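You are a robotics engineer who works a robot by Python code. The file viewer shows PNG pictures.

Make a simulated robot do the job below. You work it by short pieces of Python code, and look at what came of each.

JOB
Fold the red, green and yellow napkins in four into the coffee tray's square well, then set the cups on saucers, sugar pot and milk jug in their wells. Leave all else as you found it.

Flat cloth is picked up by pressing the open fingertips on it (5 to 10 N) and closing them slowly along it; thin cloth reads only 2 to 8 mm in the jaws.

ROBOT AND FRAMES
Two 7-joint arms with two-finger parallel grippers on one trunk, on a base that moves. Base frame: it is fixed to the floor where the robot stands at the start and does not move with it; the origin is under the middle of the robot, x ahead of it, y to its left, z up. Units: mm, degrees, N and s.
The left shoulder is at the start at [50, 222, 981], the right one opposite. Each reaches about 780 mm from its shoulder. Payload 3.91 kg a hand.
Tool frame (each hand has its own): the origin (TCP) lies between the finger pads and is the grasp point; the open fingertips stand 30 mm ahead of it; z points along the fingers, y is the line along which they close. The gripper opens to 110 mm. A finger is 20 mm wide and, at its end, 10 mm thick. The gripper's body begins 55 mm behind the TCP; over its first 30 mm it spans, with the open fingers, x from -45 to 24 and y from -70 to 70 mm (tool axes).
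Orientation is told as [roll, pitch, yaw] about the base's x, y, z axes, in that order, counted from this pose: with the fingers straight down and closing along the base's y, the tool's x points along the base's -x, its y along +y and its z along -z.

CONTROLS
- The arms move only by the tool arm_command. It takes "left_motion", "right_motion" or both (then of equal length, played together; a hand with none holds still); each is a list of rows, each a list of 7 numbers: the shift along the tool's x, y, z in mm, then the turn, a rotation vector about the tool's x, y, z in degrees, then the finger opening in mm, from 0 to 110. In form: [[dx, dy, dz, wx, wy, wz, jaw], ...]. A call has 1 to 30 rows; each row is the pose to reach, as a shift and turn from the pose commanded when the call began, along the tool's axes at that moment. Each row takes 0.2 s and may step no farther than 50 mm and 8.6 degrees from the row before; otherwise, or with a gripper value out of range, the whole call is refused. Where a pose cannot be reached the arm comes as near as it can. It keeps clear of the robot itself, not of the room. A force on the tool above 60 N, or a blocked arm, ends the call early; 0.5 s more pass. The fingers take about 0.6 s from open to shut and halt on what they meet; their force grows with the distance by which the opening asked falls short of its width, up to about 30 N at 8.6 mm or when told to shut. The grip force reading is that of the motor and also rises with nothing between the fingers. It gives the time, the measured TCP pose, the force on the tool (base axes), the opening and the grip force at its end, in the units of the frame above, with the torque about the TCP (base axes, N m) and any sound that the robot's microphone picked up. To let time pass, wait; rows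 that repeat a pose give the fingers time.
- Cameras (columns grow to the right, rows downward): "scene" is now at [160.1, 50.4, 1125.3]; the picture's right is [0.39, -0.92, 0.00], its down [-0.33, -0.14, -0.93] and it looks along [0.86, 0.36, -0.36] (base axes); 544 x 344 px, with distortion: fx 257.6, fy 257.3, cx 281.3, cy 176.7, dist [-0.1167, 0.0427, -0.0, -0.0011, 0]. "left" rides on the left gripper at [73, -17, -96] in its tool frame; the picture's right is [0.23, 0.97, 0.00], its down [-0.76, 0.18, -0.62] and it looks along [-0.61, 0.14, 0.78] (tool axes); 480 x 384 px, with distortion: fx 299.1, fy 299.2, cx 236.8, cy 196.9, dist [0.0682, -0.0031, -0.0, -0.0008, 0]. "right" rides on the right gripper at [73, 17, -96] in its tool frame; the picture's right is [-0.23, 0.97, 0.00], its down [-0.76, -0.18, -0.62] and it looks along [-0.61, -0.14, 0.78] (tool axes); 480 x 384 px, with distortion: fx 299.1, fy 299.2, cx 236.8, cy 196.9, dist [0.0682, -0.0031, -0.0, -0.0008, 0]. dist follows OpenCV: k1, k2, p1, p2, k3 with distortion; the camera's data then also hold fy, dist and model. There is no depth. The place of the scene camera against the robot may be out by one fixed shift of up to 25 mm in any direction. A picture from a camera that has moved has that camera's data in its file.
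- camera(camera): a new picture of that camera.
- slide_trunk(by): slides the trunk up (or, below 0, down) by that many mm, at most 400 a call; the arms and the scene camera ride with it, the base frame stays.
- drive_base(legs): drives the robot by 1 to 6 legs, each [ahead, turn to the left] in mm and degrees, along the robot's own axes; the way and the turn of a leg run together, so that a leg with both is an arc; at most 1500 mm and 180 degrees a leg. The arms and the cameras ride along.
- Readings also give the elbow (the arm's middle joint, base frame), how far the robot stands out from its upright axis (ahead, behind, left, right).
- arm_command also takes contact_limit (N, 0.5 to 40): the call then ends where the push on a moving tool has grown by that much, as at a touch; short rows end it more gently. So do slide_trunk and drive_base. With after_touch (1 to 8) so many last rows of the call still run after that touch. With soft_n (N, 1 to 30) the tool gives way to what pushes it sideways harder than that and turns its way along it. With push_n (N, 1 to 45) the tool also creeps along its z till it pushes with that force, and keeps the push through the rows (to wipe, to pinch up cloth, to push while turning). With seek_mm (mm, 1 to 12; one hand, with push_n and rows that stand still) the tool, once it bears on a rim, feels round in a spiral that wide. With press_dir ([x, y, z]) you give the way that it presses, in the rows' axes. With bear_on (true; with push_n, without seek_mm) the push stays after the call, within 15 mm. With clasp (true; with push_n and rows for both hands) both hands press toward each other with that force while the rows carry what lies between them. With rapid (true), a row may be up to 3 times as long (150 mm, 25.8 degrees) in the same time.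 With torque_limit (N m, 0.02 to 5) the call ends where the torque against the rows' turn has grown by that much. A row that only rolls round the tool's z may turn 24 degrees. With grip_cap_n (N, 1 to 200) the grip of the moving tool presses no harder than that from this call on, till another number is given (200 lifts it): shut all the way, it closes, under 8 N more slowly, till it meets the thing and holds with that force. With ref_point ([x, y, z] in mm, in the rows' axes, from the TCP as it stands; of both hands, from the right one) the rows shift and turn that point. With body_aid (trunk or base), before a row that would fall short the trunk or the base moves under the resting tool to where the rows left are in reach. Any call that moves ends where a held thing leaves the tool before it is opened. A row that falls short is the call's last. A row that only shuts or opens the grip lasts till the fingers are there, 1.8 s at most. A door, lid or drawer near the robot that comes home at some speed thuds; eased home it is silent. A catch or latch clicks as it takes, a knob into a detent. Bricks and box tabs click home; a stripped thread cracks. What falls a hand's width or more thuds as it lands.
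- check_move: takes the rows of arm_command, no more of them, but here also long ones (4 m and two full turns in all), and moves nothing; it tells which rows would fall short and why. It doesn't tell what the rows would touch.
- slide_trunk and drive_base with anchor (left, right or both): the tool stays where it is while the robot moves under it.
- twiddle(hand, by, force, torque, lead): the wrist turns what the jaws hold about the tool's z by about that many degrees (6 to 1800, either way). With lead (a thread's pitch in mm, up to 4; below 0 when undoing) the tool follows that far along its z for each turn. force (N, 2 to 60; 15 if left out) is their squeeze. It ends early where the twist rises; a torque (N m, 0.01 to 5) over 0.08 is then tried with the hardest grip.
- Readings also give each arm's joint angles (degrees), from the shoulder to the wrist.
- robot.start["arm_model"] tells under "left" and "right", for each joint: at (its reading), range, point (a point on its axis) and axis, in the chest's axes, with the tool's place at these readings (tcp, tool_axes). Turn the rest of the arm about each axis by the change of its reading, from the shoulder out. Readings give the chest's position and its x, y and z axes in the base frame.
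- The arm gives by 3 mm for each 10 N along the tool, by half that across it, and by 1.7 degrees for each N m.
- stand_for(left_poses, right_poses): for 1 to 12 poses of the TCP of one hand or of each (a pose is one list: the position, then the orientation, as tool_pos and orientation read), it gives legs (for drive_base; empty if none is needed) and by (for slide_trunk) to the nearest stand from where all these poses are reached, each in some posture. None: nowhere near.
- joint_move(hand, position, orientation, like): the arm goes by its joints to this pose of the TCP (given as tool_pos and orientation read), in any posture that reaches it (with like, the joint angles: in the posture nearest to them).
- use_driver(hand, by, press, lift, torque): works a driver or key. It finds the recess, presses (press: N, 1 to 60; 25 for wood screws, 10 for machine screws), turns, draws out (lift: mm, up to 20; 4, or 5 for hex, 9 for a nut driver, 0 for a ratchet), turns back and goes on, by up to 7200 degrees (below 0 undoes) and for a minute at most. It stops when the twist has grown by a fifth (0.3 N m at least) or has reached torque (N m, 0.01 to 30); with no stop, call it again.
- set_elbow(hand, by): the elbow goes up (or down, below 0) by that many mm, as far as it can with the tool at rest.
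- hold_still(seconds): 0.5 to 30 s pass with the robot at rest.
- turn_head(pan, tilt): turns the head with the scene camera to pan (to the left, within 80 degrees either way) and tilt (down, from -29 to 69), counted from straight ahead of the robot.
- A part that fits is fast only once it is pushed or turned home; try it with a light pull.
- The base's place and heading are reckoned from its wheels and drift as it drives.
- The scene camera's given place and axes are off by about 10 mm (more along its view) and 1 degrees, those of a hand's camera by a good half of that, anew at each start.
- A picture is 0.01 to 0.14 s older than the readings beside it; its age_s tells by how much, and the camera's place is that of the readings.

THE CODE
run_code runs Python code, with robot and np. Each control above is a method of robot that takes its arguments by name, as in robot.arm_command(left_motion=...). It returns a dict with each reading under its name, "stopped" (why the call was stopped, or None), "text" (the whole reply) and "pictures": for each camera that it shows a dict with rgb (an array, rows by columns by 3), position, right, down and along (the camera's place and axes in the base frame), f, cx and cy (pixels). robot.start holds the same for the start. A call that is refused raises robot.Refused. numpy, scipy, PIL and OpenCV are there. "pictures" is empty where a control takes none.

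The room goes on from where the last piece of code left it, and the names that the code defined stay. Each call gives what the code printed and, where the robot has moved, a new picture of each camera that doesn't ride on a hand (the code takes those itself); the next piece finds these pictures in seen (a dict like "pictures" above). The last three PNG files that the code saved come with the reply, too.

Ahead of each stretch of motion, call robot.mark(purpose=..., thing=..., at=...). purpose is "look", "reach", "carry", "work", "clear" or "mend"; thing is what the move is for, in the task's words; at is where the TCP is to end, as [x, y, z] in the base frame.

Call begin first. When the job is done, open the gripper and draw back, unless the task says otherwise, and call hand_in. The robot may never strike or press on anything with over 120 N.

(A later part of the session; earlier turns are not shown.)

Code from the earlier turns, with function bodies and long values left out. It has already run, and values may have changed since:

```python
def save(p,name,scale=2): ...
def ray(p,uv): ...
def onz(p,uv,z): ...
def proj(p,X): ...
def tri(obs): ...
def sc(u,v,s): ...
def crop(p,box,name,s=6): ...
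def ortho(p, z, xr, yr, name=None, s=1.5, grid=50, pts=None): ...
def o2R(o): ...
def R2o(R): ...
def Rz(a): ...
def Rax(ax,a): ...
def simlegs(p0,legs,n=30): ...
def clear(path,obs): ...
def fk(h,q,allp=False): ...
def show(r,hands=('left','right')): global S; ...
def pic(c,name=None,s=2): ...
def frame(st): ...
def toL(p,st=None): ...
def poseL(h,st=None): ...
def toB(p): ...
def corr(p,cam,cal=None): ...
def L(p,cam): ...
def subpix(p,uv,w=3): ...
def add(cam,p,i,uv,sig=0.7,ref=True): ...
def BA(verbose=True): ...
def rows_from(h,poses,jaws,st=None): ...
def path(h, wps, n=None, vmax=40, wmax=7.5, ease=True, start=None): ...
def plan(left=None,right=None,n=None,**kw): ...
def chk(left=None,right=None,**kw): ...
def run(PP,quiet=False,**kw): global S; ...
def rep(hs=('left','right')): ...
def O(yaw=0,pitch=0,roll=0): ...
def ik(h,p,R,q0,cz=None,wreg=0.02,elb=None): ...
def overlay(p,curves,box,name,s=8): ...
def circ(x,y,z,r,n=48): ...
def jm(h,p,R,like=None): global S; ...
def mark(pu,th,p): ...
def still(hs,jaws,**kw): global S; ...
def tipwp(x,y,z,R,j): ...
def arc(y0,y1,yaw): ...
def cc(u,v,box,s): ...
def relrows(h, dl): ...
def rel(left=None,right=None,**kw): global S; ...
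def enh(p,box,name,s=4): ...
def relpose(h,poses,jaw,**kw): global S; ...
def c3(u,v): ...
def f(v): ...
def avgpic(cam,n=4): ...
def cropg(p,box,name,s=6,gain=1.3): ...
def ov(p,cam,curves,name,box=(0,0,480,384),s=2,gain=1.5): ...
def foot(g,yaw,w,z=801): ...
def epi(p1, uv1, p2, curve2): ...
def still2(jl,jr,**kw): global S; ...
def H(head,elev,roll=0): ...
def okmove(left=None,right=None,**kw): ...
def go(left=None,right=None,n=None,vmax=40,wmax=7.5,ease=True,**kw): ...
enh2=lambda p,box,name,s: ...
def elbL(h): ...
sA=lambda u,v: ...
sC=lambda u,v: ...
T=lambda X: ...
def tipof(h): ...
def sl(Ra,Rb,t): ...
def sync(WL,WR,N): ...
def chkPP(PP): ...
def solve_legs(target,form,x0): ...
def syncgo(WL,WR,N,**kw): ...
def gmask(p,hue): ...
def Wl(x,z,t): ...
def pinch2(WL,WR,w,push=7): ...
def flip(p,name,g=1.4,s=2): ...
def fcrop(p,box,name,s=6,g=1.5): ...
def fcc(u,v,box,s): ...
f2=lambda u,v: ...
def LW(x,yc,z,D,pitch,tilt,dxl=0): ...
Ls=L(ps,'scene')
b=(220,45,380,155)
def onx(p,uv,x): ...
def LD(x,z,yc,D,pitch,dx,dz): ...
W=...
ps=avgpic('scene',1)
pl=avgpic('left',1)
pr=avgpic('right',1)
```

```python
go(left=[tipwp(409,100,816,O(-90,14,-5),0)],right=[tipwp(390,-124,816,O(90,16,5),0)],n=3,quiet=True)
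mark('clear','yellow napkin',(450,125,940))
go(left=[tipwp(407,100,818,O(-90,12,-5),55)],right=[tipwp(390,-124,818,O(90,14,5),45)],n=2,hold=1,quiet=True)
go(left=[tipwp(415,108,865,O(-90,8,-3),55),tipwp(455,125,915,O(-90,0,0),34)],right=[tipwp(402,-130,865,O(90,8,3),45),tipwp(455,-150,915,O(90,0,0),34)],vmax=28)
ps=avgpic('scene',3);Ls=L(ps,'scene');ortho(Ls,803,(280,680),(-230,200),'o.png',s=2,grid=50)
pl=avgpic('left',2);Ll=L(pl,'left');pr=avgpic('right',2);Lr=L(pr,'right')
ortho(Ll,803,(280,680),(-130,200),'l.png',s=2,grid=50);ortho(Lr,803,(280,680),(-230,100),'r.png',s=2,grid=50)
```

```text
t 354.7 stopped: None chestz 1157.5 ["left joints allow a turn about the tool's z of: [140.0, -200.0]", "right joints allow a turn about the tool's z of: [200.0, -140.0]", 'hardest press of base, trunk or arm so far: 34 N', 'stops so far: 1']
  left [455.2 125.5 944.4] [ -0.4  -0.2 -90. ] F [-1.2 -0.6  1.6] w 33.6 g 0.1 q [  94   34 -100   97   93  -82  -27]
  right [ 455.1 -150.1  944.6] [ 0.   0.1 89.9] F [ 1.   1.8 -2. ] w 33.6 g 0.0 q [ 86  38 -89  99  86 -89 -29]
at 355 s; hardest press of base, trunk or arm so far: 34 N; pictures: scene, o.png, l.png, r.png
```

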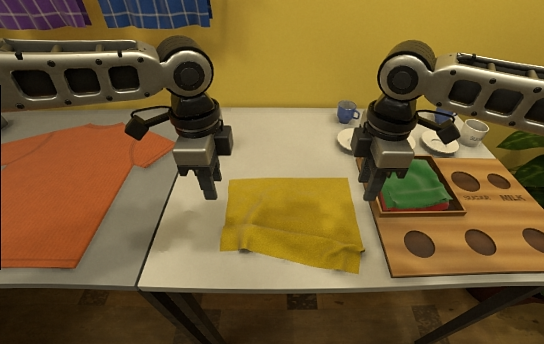

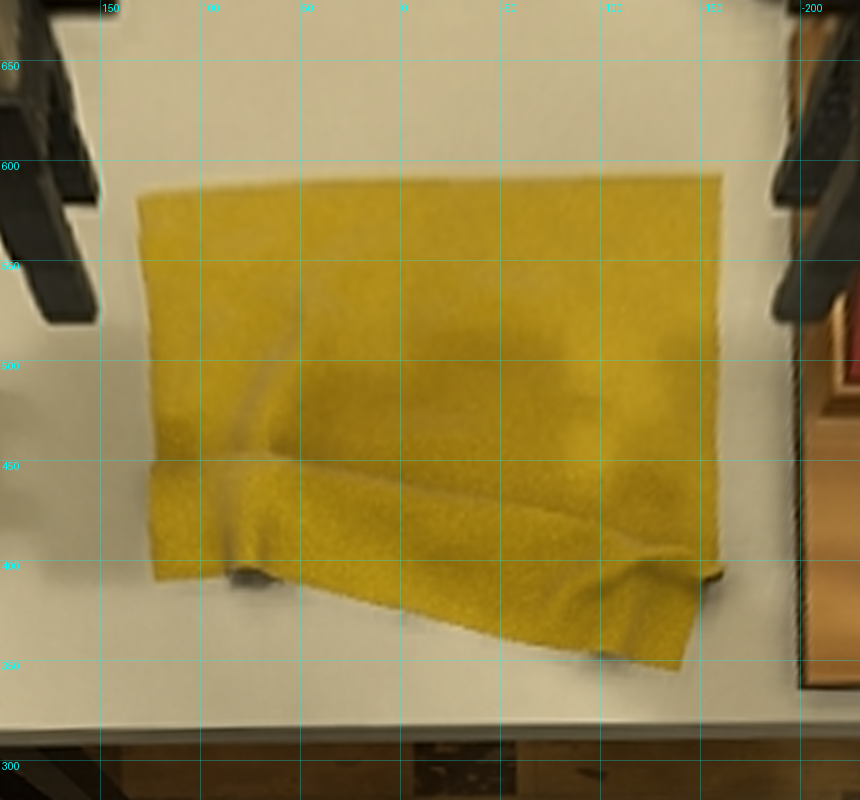

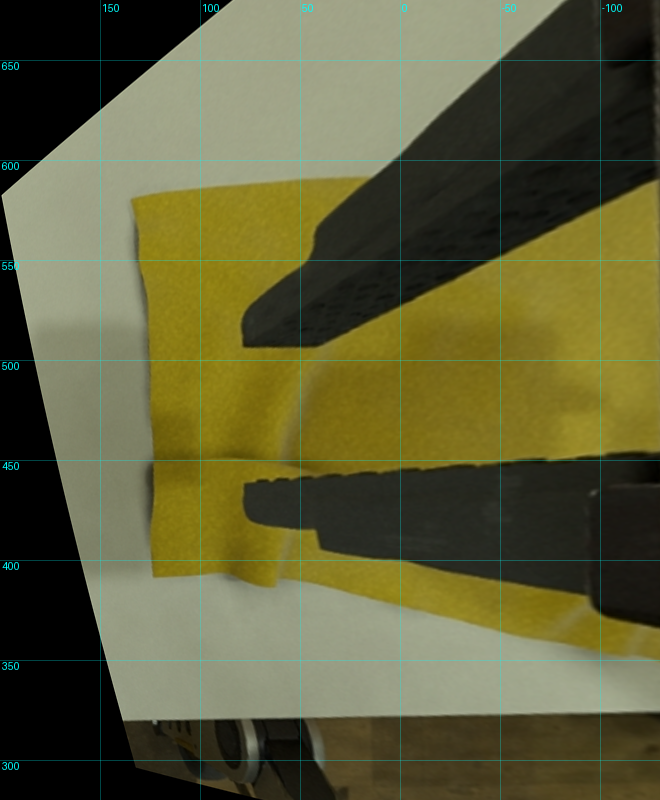

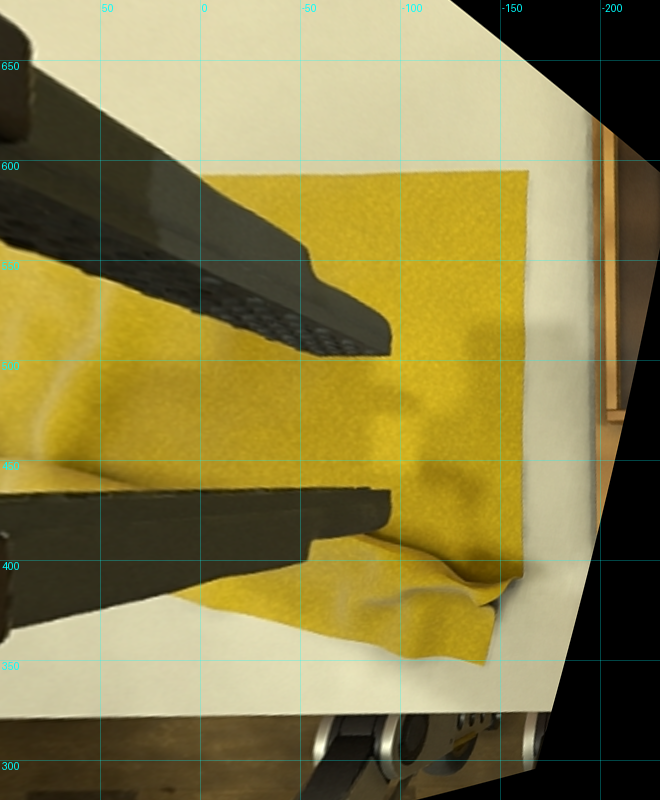

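```python
mark('mend','yellow napkin',(324,110,833))
RL=O(-90)
go(left=[tipwp(400,112,850,RL,0),tipwp(390,110,806,RL,0)],vmax=25,quiet=True)
rows=[[0,0,0,0,0,0,0]]*4+[[0,-d,0,0,0,0,0] for d in (4,12,24,36,48,58,65)]
S=robot.arm_command(left_motion=rows,push_n=4);rep(['left']);print(tipof('left'))
go(left=[tipwp(335,112,850,RL,10),tipwp(420,122,885,RL,30)],vmax=28)
ps=avgpic('scene',3);Ls=L(ps,'scene');ortho(Ls,803,(280,680),(-230,200),'o.png',s=2,grid=50)
pl=avgpic('left',2);Ll=L(pl,'left')
ortho(Ll,803,(280,680),(-130,200),'l.png',s=2,grid=50)
```

```text
t 359.2 stopped: None chestz 1158.7 ["left joints allow a turn about the tool's z of: [180.0, -180.0]", 'hardest press of base, trunk or arm so far: 34 N', 'stops so far: 1']
  left [324.9 109.8 829.5] [  0.2   0.  -90. ] F [-1.2 -0.1  1.1] w 0.0 g 24.0 q [  81   36 -110  120   70  -72   -2]
[325.  109.8 799.5]
t 360.9 stopped: None chestz 1157.3 ["left joints allow a turn about the tool's z of: [150.0, -190.0]", 'hardest press of base, trunk or arm so far: 34 N', 'stops so far: 1']
  left [420.1 122.2 915.7] [ -0.1   0.3 -90. ] F [-2.6 -0.6  1.3] w 29.7 g 0.0 q [  92   36 -102  105   88  -80  -20]
at 361 s; hardest press of base, trunk or arm so far: 34 N; pictures: scene, o.png, l.png
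```

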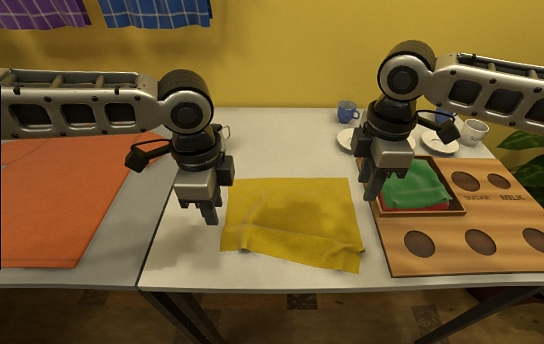

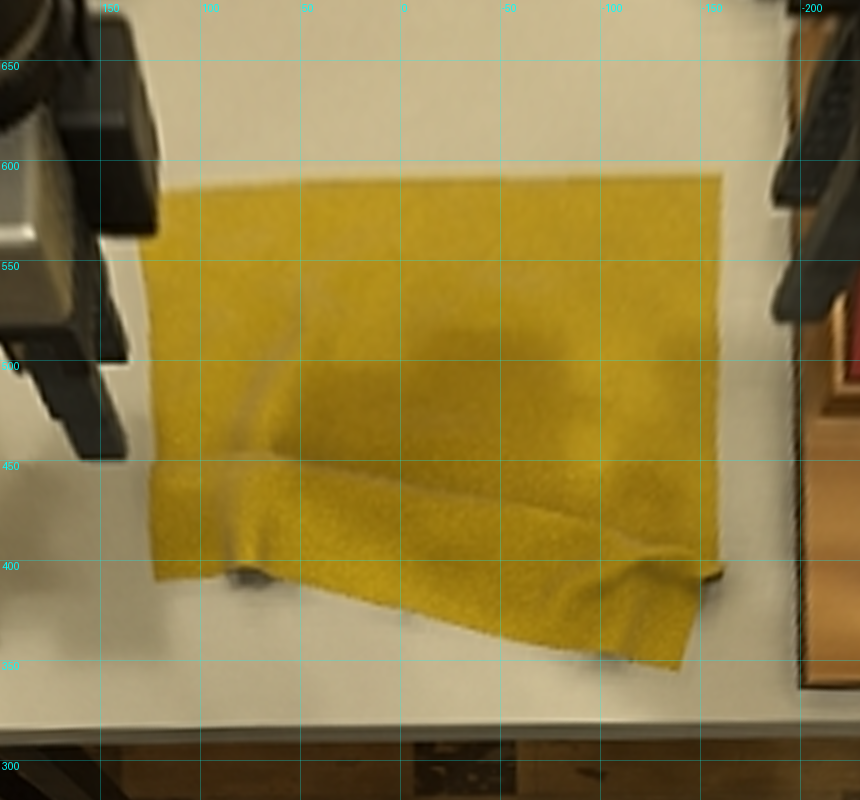

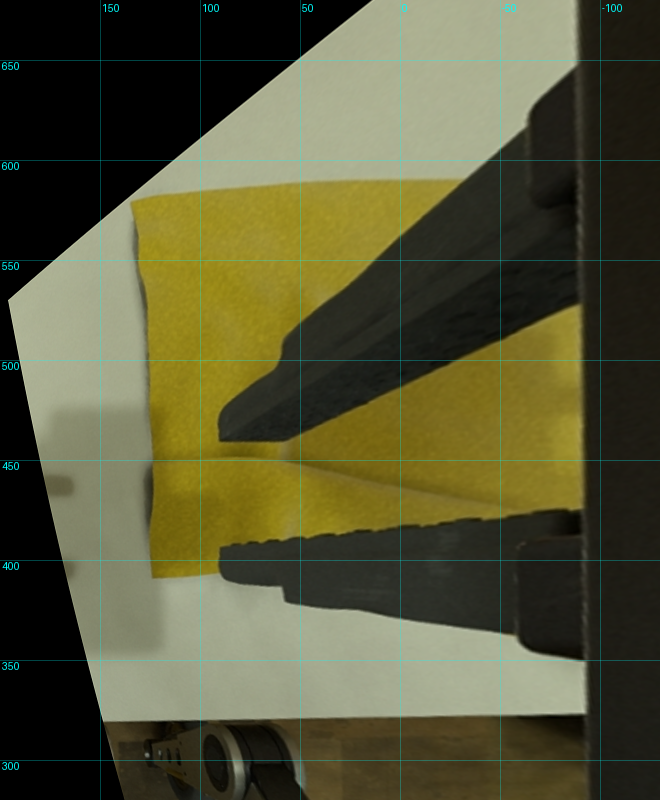

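```python
RL=O(-88);RR=O(92)
mark('reach','yellow napkin',(556,111,833))
pinch2([tipwp(520,114,865,RL,28),tipwp(556,111,830,RL,28),tipwp(556,111,806,RL,28)],[tipwp(535,-144,875,RR,28),tipwp(569,-142,830,RR,28),tipwp(569,-142,806,RR,28)],28)
print(tipof('left'),tipof('right'))
def LD(x,z,yc,D,pitch,dx=0,dz=0,tilt=0,j=0): return tipwp(x+dx,yc+D/2,z+dz,O(-90,pitch,-tilt),j),tipwp(x,yc-D/2,z,O(90,pitch,tilt),j)
W=[LD(572,870,-15,252,-3,-10),LD(600,980,-15,251,-12,-4),LD(650,1070,-15,251,-20),LD(672,1090,-15,251,-22)]
mark('work','yellow napkin',(661,110,1118))
syncgo([w[0] for w in W],[w[1] for w in W],16)
S=robot.hold_still(seconds=0.5)
ps=avgpic('scene',1);save(ps,'s.png',2)
pl=avgpic('left',1);save(pl,'l.png',1);pr=avgpic('right',1);save(pr,'r.png',1)
```

```text
t 365.4 stopped: None chestz 1157.4 ["left joints allow a turn about the tool's z of: [120.0, -220.0]", "right joints allow a turn about the tool's z of: [230.0, -110.0]", 'hardest press of base, trunk or arm so far: 34 N', 'stops so far: 1']
  left [556.8 110.5 830.7] [  0.3   0.  -88.1] F [-1.9  0.4  7.1] w 2.0 g 29.7 q [  80   15 -100   56   89  -74  -46]
  right [ 570.2 -141.5  831.1] [-0.1  0.1 91.8] F [0.8 1.7 8.3] w 5.6 g 22.1 q [ 75  17 -90  52  81 -78 -56]
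[557.  110.5 800.7] [ 570.2 -141.5  801.1]
every row is in reach
t 369.0 stopped: None chestz 1157.9 ["left joints allow a turn about the tool's z of: [110.0, -230.0]", "right joints allow a turn about the tool's z of: [230.0, -110.0]", 'hardest press of base, trunk or arm so far: 34 N', 'stops so far: 1']
  left [ 660.7  112.1 1114.7] [ 21.9  -0.2 -90.1] F [-3.4 -1.2  1.9] w 2.0 g 30.1 q [104   8 -91  38  87 -83 -59]
  right [ 660.4 -141.7 1113.1] [-21.7  -0.4  90.2] F [ 1.9  2.6 -1.2] w 1.7 g 10.9 q [101  12 -82  42  79 -86 -61]
at 371 s; hardest press of base, trunk or arm so far: 34 N; pictures: scene, s.png, l.png, r.png
```

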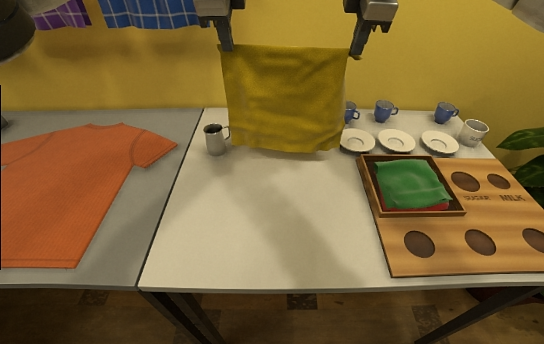

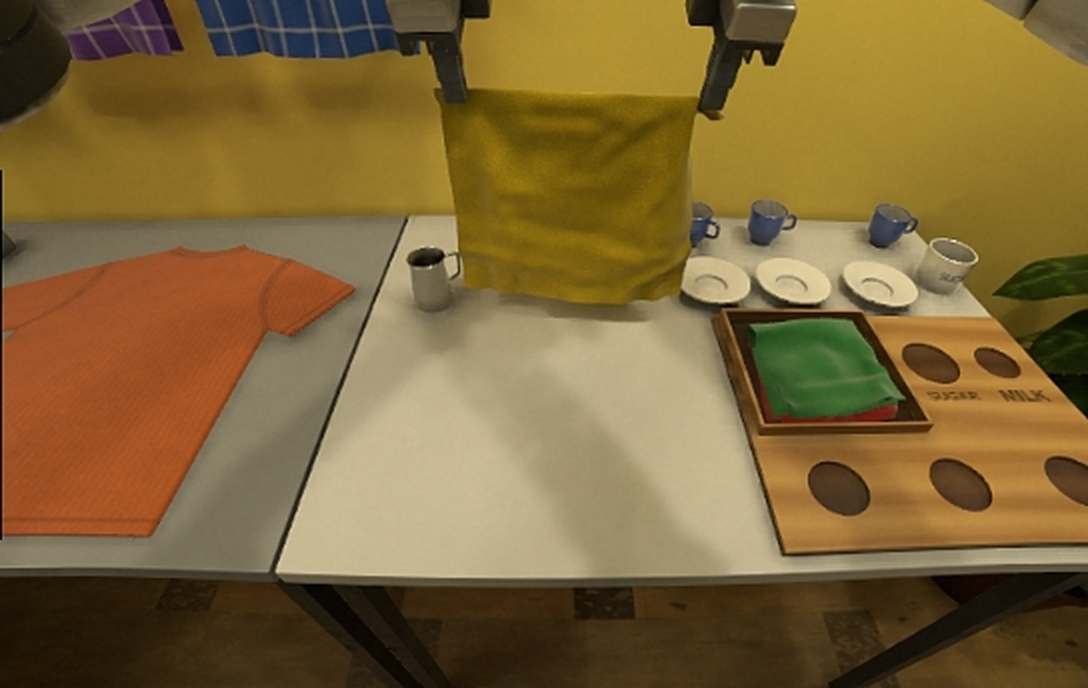

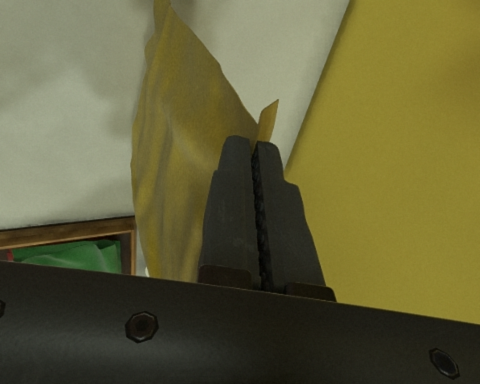

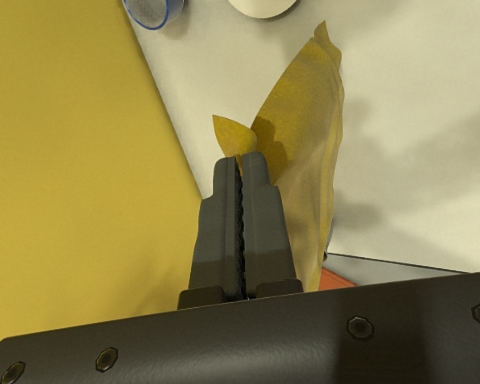

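```python
ps=avgpic('scene',5);Ls=L(ps,'scene');b=(210,30,380,165);cropg(ps,b,'a.png',6,1.5)
pr=avgpic('right',4);Lr=L(pr,'right');cropg(pr,(190,0,370,200),'r.png',5,1.3)
pl=avgpic('left',4);Ll=L(pl,'left');cropg(pl,(120,0,300,200),'l.png',5,1.5)
for uv in [(467,286),(680,293),(610,303)]: print(uv,onx(Ls,sc(*uv,2),672).round())
```

```text
(467, 286) [672. 128. 846.]
(680, 293) [ 672. -149.  839.]
(610, 303) [672. -58. 820.]
at 371 s; hardest press of base, trunk or arm so far: 34 N; pictures: a.png, r.png, l.png
```

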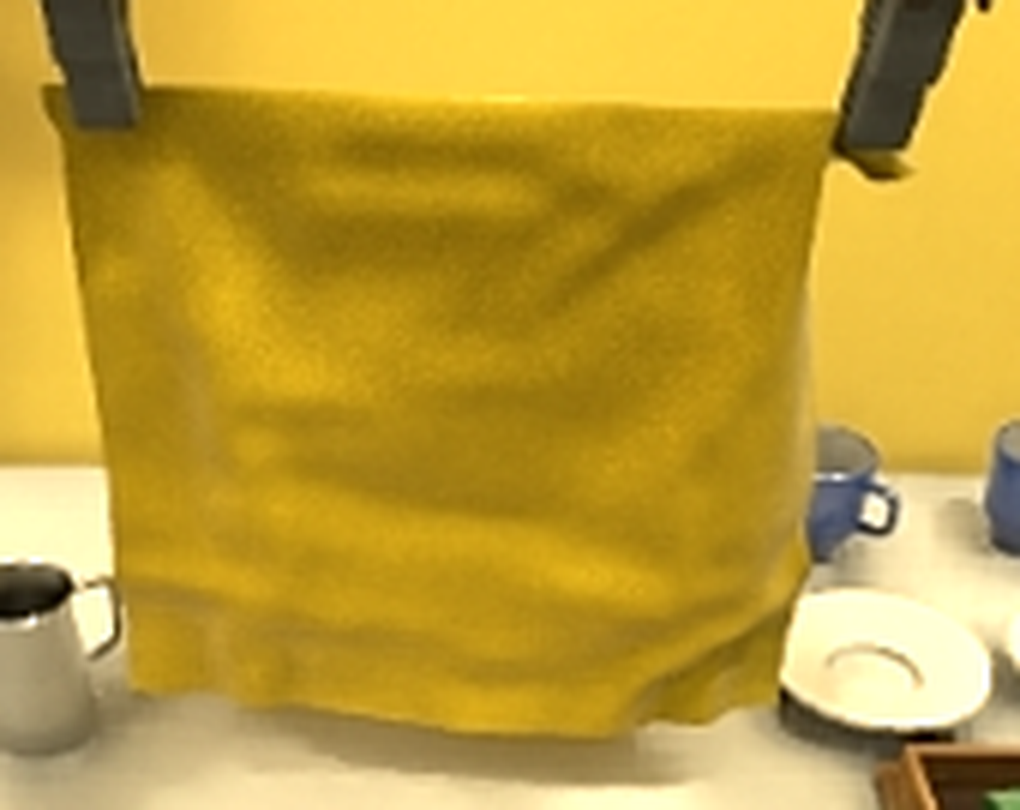

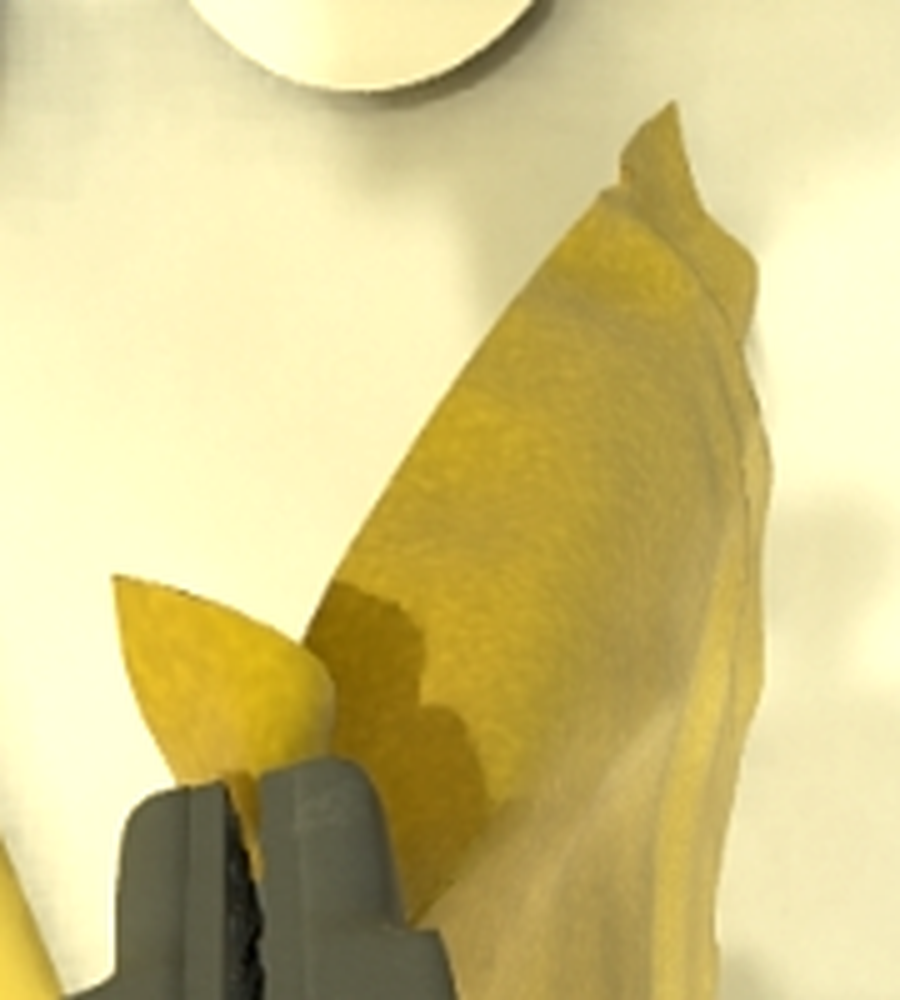

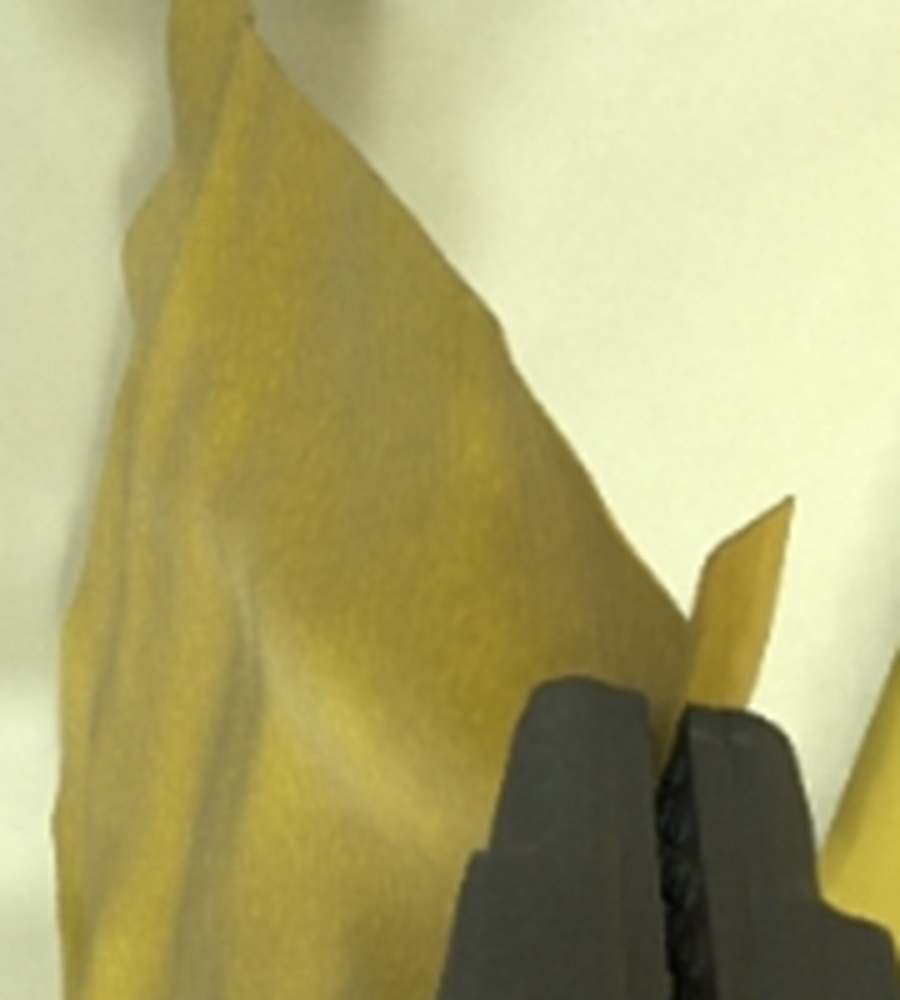

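```python
W=[LD(660,1062,-15,249,-20),LD(600,1020,-15,249,-15),LD(530,970,-15,249,-10),LD(476,925,-15,249,-6)]
mark('work','yellow napkin',(473,110,955))
syncgo([w[0] for w in W],[w[1] for w in W],15)
ps=avgpic('scene',1);save(ps,'s.png',2)
pl=avgpic('left',2);Ll=L(pl,'left');pr=avgpic('right',2);Lr=L(pr,'right')
ortho(Ll,803,(400,720),(-130,200),'l.png',s=2,grid=50);ortho(Lr,803,(400,720),(-230,100),'r.png',s=2,grid=50)
```

```text
every row is in reach
t 374.1 stopped: None chestz 1157.8 ["left joints allow a turn about the tool's z of: [140.0, -190.0]", "right joints allow a turn about the tool's z of: [200.0, -140.0]", 'hardest press of base, trunk or arm so far: 34 N', 'stops so far: 1']
  left [472.8 108.7 955.4] [  5.9   0.  -89.7] F [-2.6 -0.8  0.7] w 2.0 g 29.7 q [ 94  31 -98  97  87 -82 -24]
  right [ 473.1 -139.5  955.3] [-5.8  0.2 89.9] F [-0.3  3.2 -0.4] w 1.7 g 9.7 q [ 85  36 -86  98  81 -89 -28]
at 374 s; hardest press of base, trunk or arm so far: 34 N; pictures: scene, s.png, l.png, r.png
```

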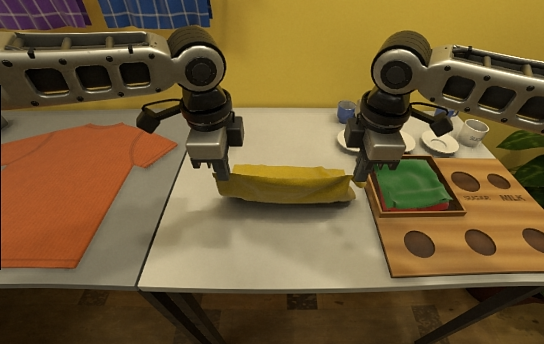

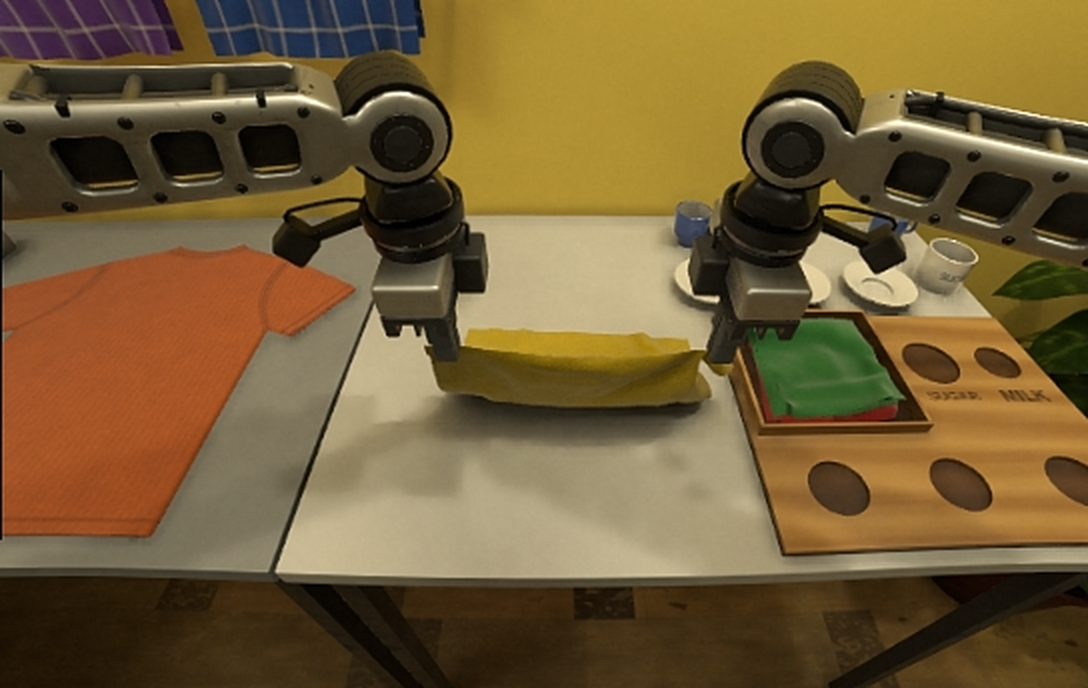

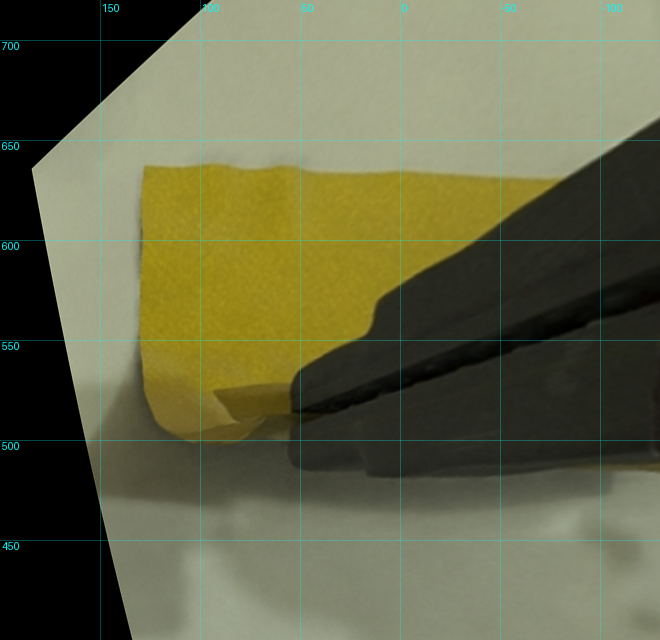

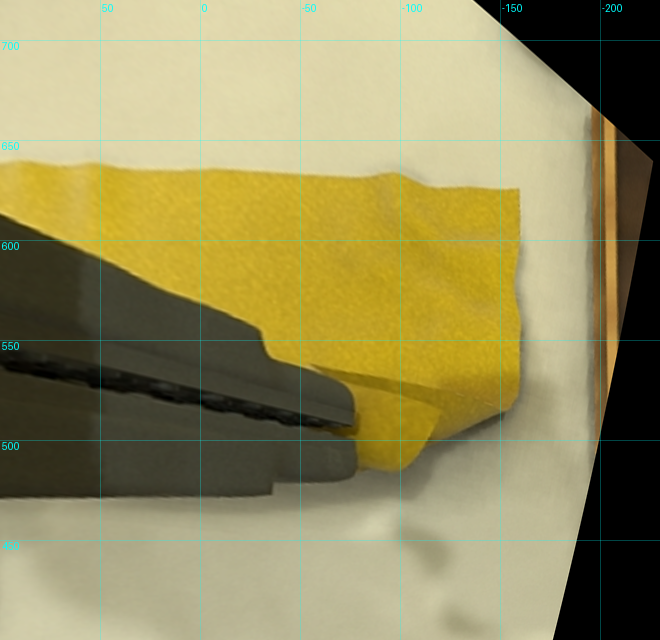

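```python
W=[LD(510,908,-20,249,-10,1),LD(555,875,-24,249,-16,2),LD(590,842,-22,249,-22,3)]
mark('work','yellow napkin',(598,106,842))
syncgo([w[0] for w in W],[w[1] for w in W],10)
ps=avgpic('scene',1);save(ps,'s.png',2)
pl=avgpic('left',2);Ll=L(pl,'left');pr=avgpic('right',2);Lr=L(pr,'right')
save(pl,'l.png',2);save(pr,'r.png',2)
```

```text
every row is in reach
t 376.5 stopped: None chestz 1158.8 ["left joints allow a turn about the tool's z of: [140.0, -260.0]", "right joints allow a turn about the tool's z of: [260.0, -140.0]", 'hardest press of base, trunk or arm so far: 34 N', 'stops so far: 1']
  left [581.5 102.3 869.6] [ 22.    0.1 -90.1] F [-2.4  0.5  0.7] w 2.0 g 30.2 q [  84   22 -104   75   69  -62  -28]
  right [ 578.9 -146.3  869.8] [-22.1   0.1  90.3] F [ 2.5  2.8 -0.9] w 1.7 g 10.4 q [ 77  30 -92  79  62 -67 -34]
at 377 s; hardest press of base, trunk or arm so far: 34 N; pictures: scene, s.png, l.png, r.png
```

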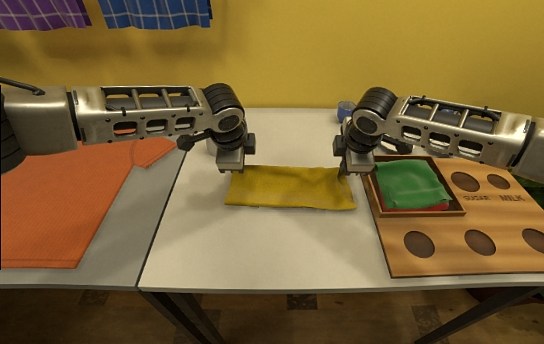

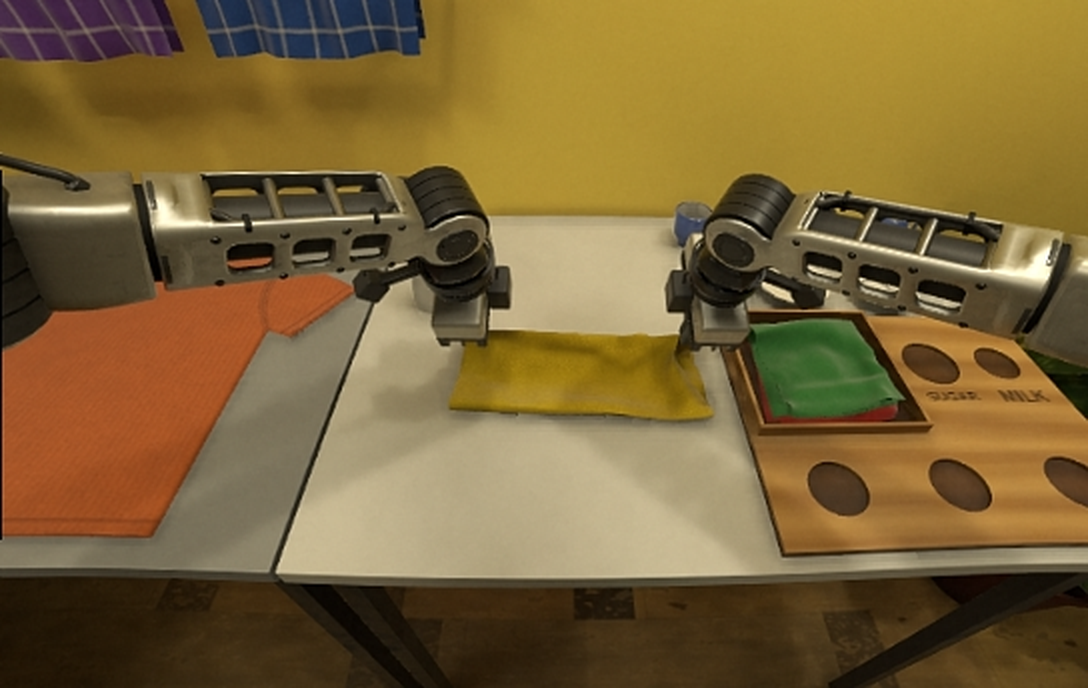

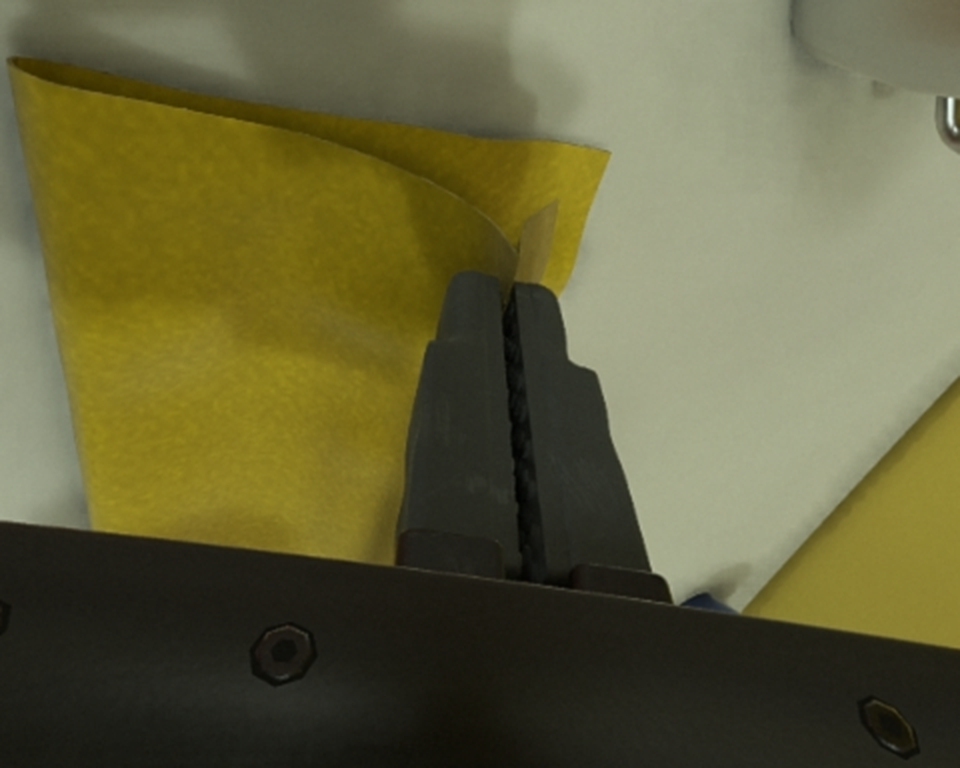

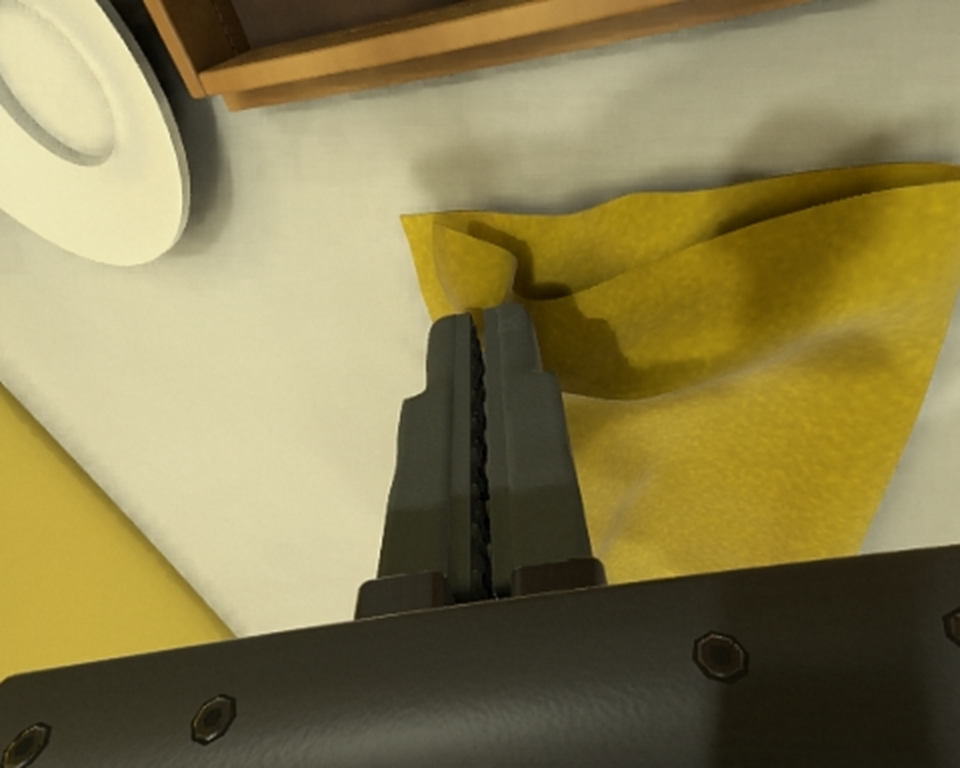

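```python
print(onz(Ll,sc(9,62,2),806),onz(Ll,sc(90,528,2),808),onz(Ll,sc(610,152,2),802))
print(onz(Lr,sc(400,214,2),802),onz(Lr,sc(860,552,2),808),onz(Lr,sc(955,250,2),808))
Ls=L(ps,'scene');print(onz(Ls,[sc(449,407,2),sc(713,416,2),sc(580,415,2)],805))
```

```text
[507.4 130.4 806. ] [501.6   8.5 808. ] [637.  128.1 802. ]
[ 629.6 -162.   802. ] [499.1 -44.5 808. ] [ 497.6 -148.1  808. ]
[[ 507.3  131.1  805. ]
 [ 497.3 -164.5  805. ]
 [ 498.   -15.6  805. ]]
at 377 s; hardest press of base, trunk or arm so far: 34 N; pictures: none, as the robot has not moved
```

```python
go(left=[tipwp(601,106,814,O(-90,-22,0),0)],right=[tipwp(600,-139,816,O(90,-22,0),0)],n=4,quiet=True)
mark('clear','yellow napkin',(560,-60,950))
go(left=[tipwp(602,106,815,O(-90,-20,0),22)],right=[tipwp(600,-139,817,O(90,-20,0),22)],n=1,hold=2,quiet=True)
go(left=[tipwp(602,108,850,O(-90,-18,0),24),tipwp(560,150,920,O(-80,-10,0),30)],right=[tipwp(602,-140,852,O(90,-18,0),24),tipwp(570,-120,920,O(70,-10,0),40)],vmax=25)
ps=avgpic('scene',3);Ls=L(ps,'scene');ortho(Ls,805,(420,700),(-230,200),'o.png',s=2.2,grid=50)
pl=avgpic('left',2);Ll=L(pl,'left');pr=avgpic('right',2);Lr=L(pr,'right')
ortho(Ll,805,(420,700),(-130,200),'l.png',s=2.2,grid=50);ortho(Lr,805,(420,700),(-230,100),'r.png',s=2.2,grid=50)
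```

```text
t 381.0 stopped: None chestz 1158.2 ["left joints allow a turn about the tool's z of: [140.0, -200.0]", "right joints allow a turn about the tool's z of: [240.0, -150.0]", 'hardest press of base, trunk or arm so far: 34 N', 'stops so far: 1']
  left [554.6 149.2 949.5] [ 10.   -1.4 -79.7] F [-1.8 -1.3  0. ] w 30.8 g 0.0 q [ 92  30 -98  79  85 -78 -29]
  right [ 565.  -119.4  949.8] [-9.1 -3.3 70.2] F [ 1.3  1.8 -1.4] w 40.3 g 0.1 q [ 84  24 -85  73  77 -85 -21]
at 381 s; hardest press of base, trunk or arm so far: 34 N; pictures: scene, o.png, l.png, r.png
```

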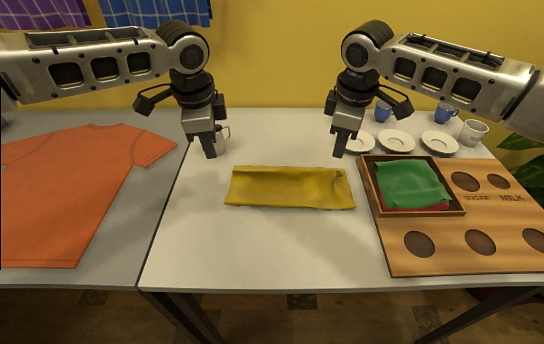

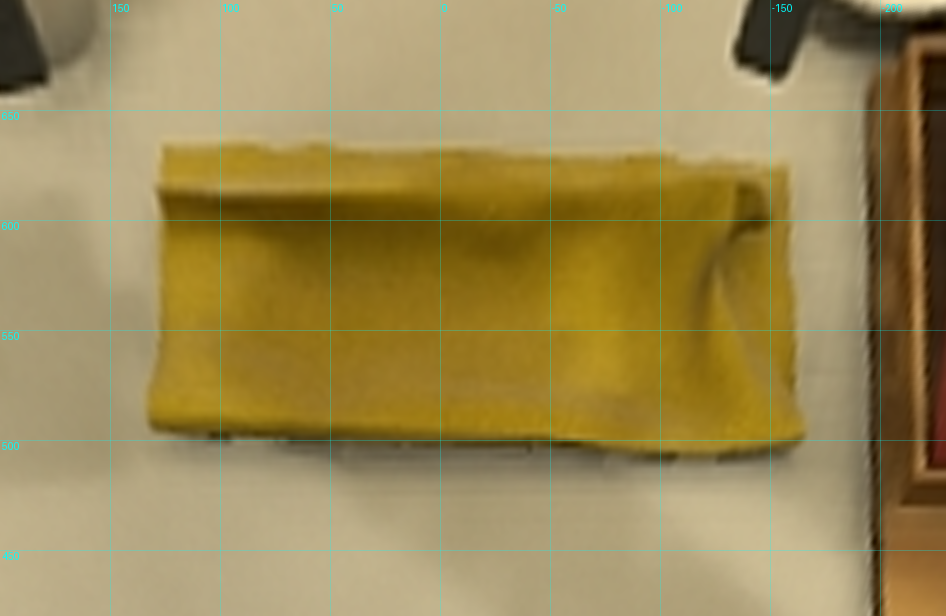

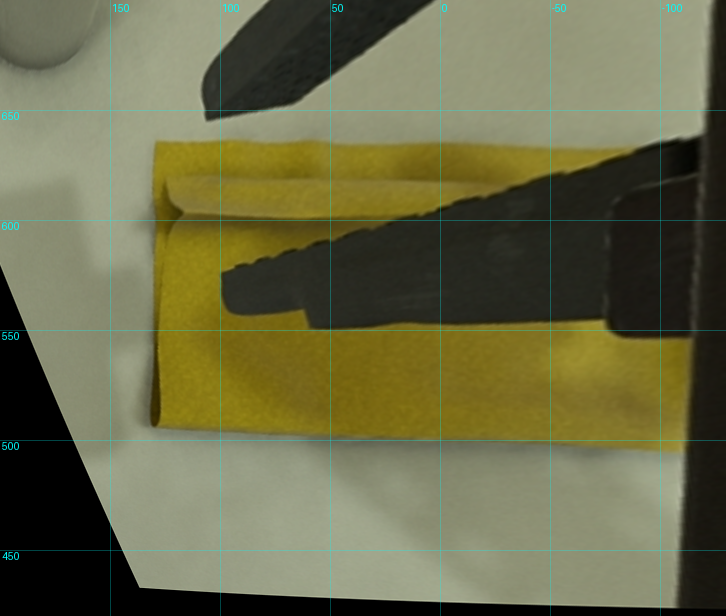

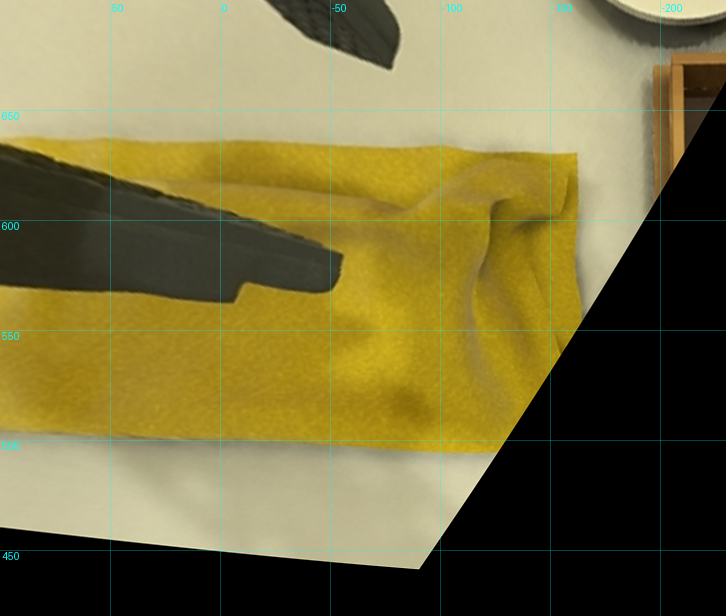

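```python
ortho(Ls,823,(420,700),(-450,-150),'o.png',s=3,grid=25)
RR=O(-2)
chk(right=[tipwp(567,-40,880,O(20),52),tipwp(567,-23,835,RR,52),tipwp(567,-23,808,RR,52)],left=[(np.array([480,290,985.]),O(-60),40)])
for yy,zz,rl in[(-180,845,22),(-364,835,25),(-385,900,15)]:
    R=O(0,0,rl);print(ik('right',tipwp(562,yy,zz,R,0)[0],R,S['right_joint angles']))
```

```text
12 every row is in reach
(array([ 71.1,  33.6, -76.1,  60.9,  95.1, -75.9,  22.7]), np.float64(0.007045831341515378), array([ 296.1, -370.7,  -79.4]))
(array([ 71.2,  37.7, -70.5,  29.3, 100.7, -85.8, -12.7]), np.float64(0.025534118157422816), array([ 285.9, -389.3,  -73.3]))
(array([ 80.6,  44.1, -79.1,  43.3,  97.3, -88.5,  -1.8]), np.float64(0.009502241275156878), array([ 274.8, -415.3,  -33.3]))
at 381 s; hardest press of base, trunk or arm so far: 34 N; pictures: scene, o.png
```

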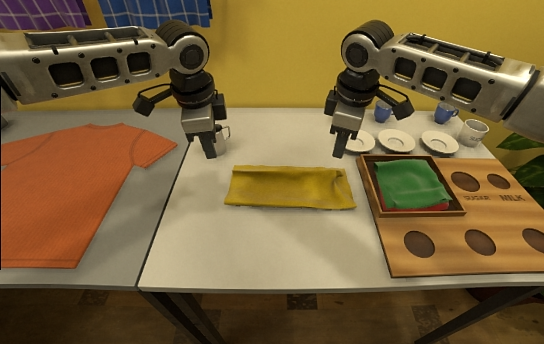

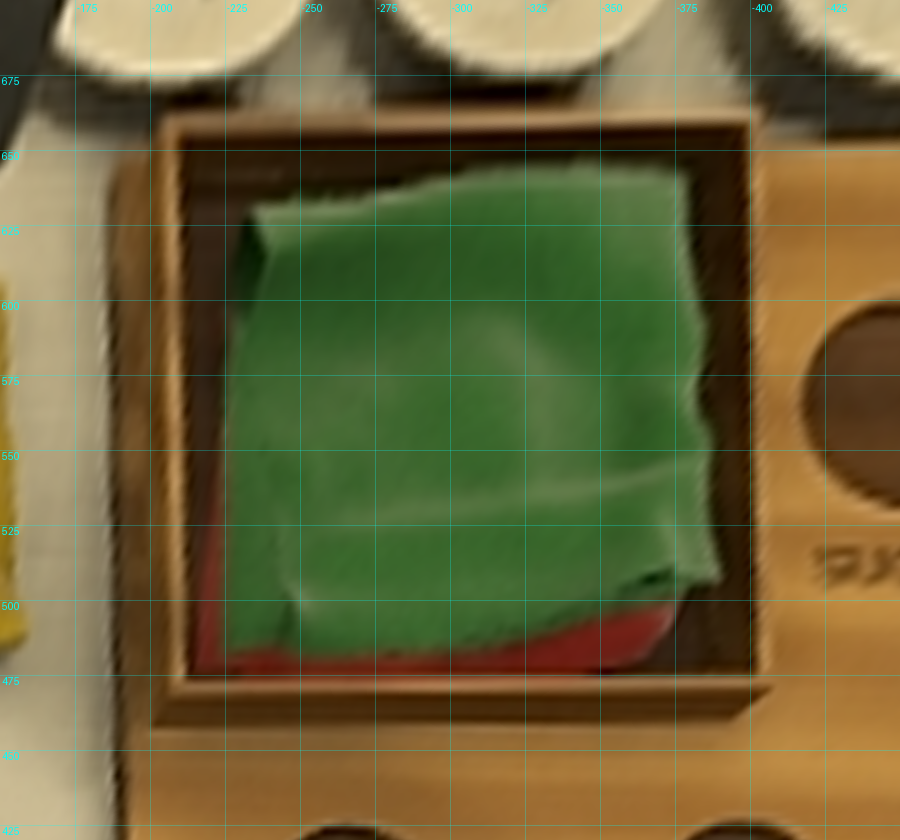

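```python
mark('reach','yellow napkin',(567,-23,835))
go(right=[tipwp(567,-40,880,O(20),52),tipwp(567,-23,835,RR,52),tipwp(567,-23,808,RR,52)],left=[(np.array([500,300,985.]),O(-65),50)],vmax=28,quiet=True)
still(['right'],[52]*4+list(np.round(np.linspace(52,0,7)[1:])),push_n=8);print(tipof('right'))
mark('work','yellow napkin',(566,15,1003))
go(right=[tipwp(567,-18,880,O(-1),0),tipwp(566,15,973,O(0,0,5),0)],vmax=22)
ps=avgpic('scene',1);cropg(ps,(200,60,360,200),'s.png',6,1.4)
pl=avgpic('left',1);save(pl,'l.png',2);pr=avgpic('right',1);save(pr,'r.png',2)
```

```text
t 387.0 stopped: None chestz 1157.9 ["right joints allow a turn about the tool's z of: [130.0, -210.0]", 'hardest press of base, trunk or arm so far: 34 N', 'stops so far: 1']
  right [569.2 -23.6 831.4] [ 0.1 -0.2 -2.1] F [ 0.2 -1.1  8.9] w 7.8 g 19.3 q [ 73  -4 -83  34  74 -80  40]
[569.3 -23.6 801.4]
t 389.4 stopped: None chestz 1157.1 ["right joints allow a turn about the tool's z of: [130.0, -210.0]", 'hardest press of base, trunk or arm so far: 34 N', 'stops so far: 1']
  right [564.5  12.8 998.3] [ 4.8  0.3 -0. ] F [ 0.6  0.2 -1.3] w 3.1 g 4.6 q [ 88  -3 -75  42  81 -95  44]
at 391 s; hardest press of base, trunk or arm so far: 34 N; pictures: scene, s.png, l.png, r.png
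```

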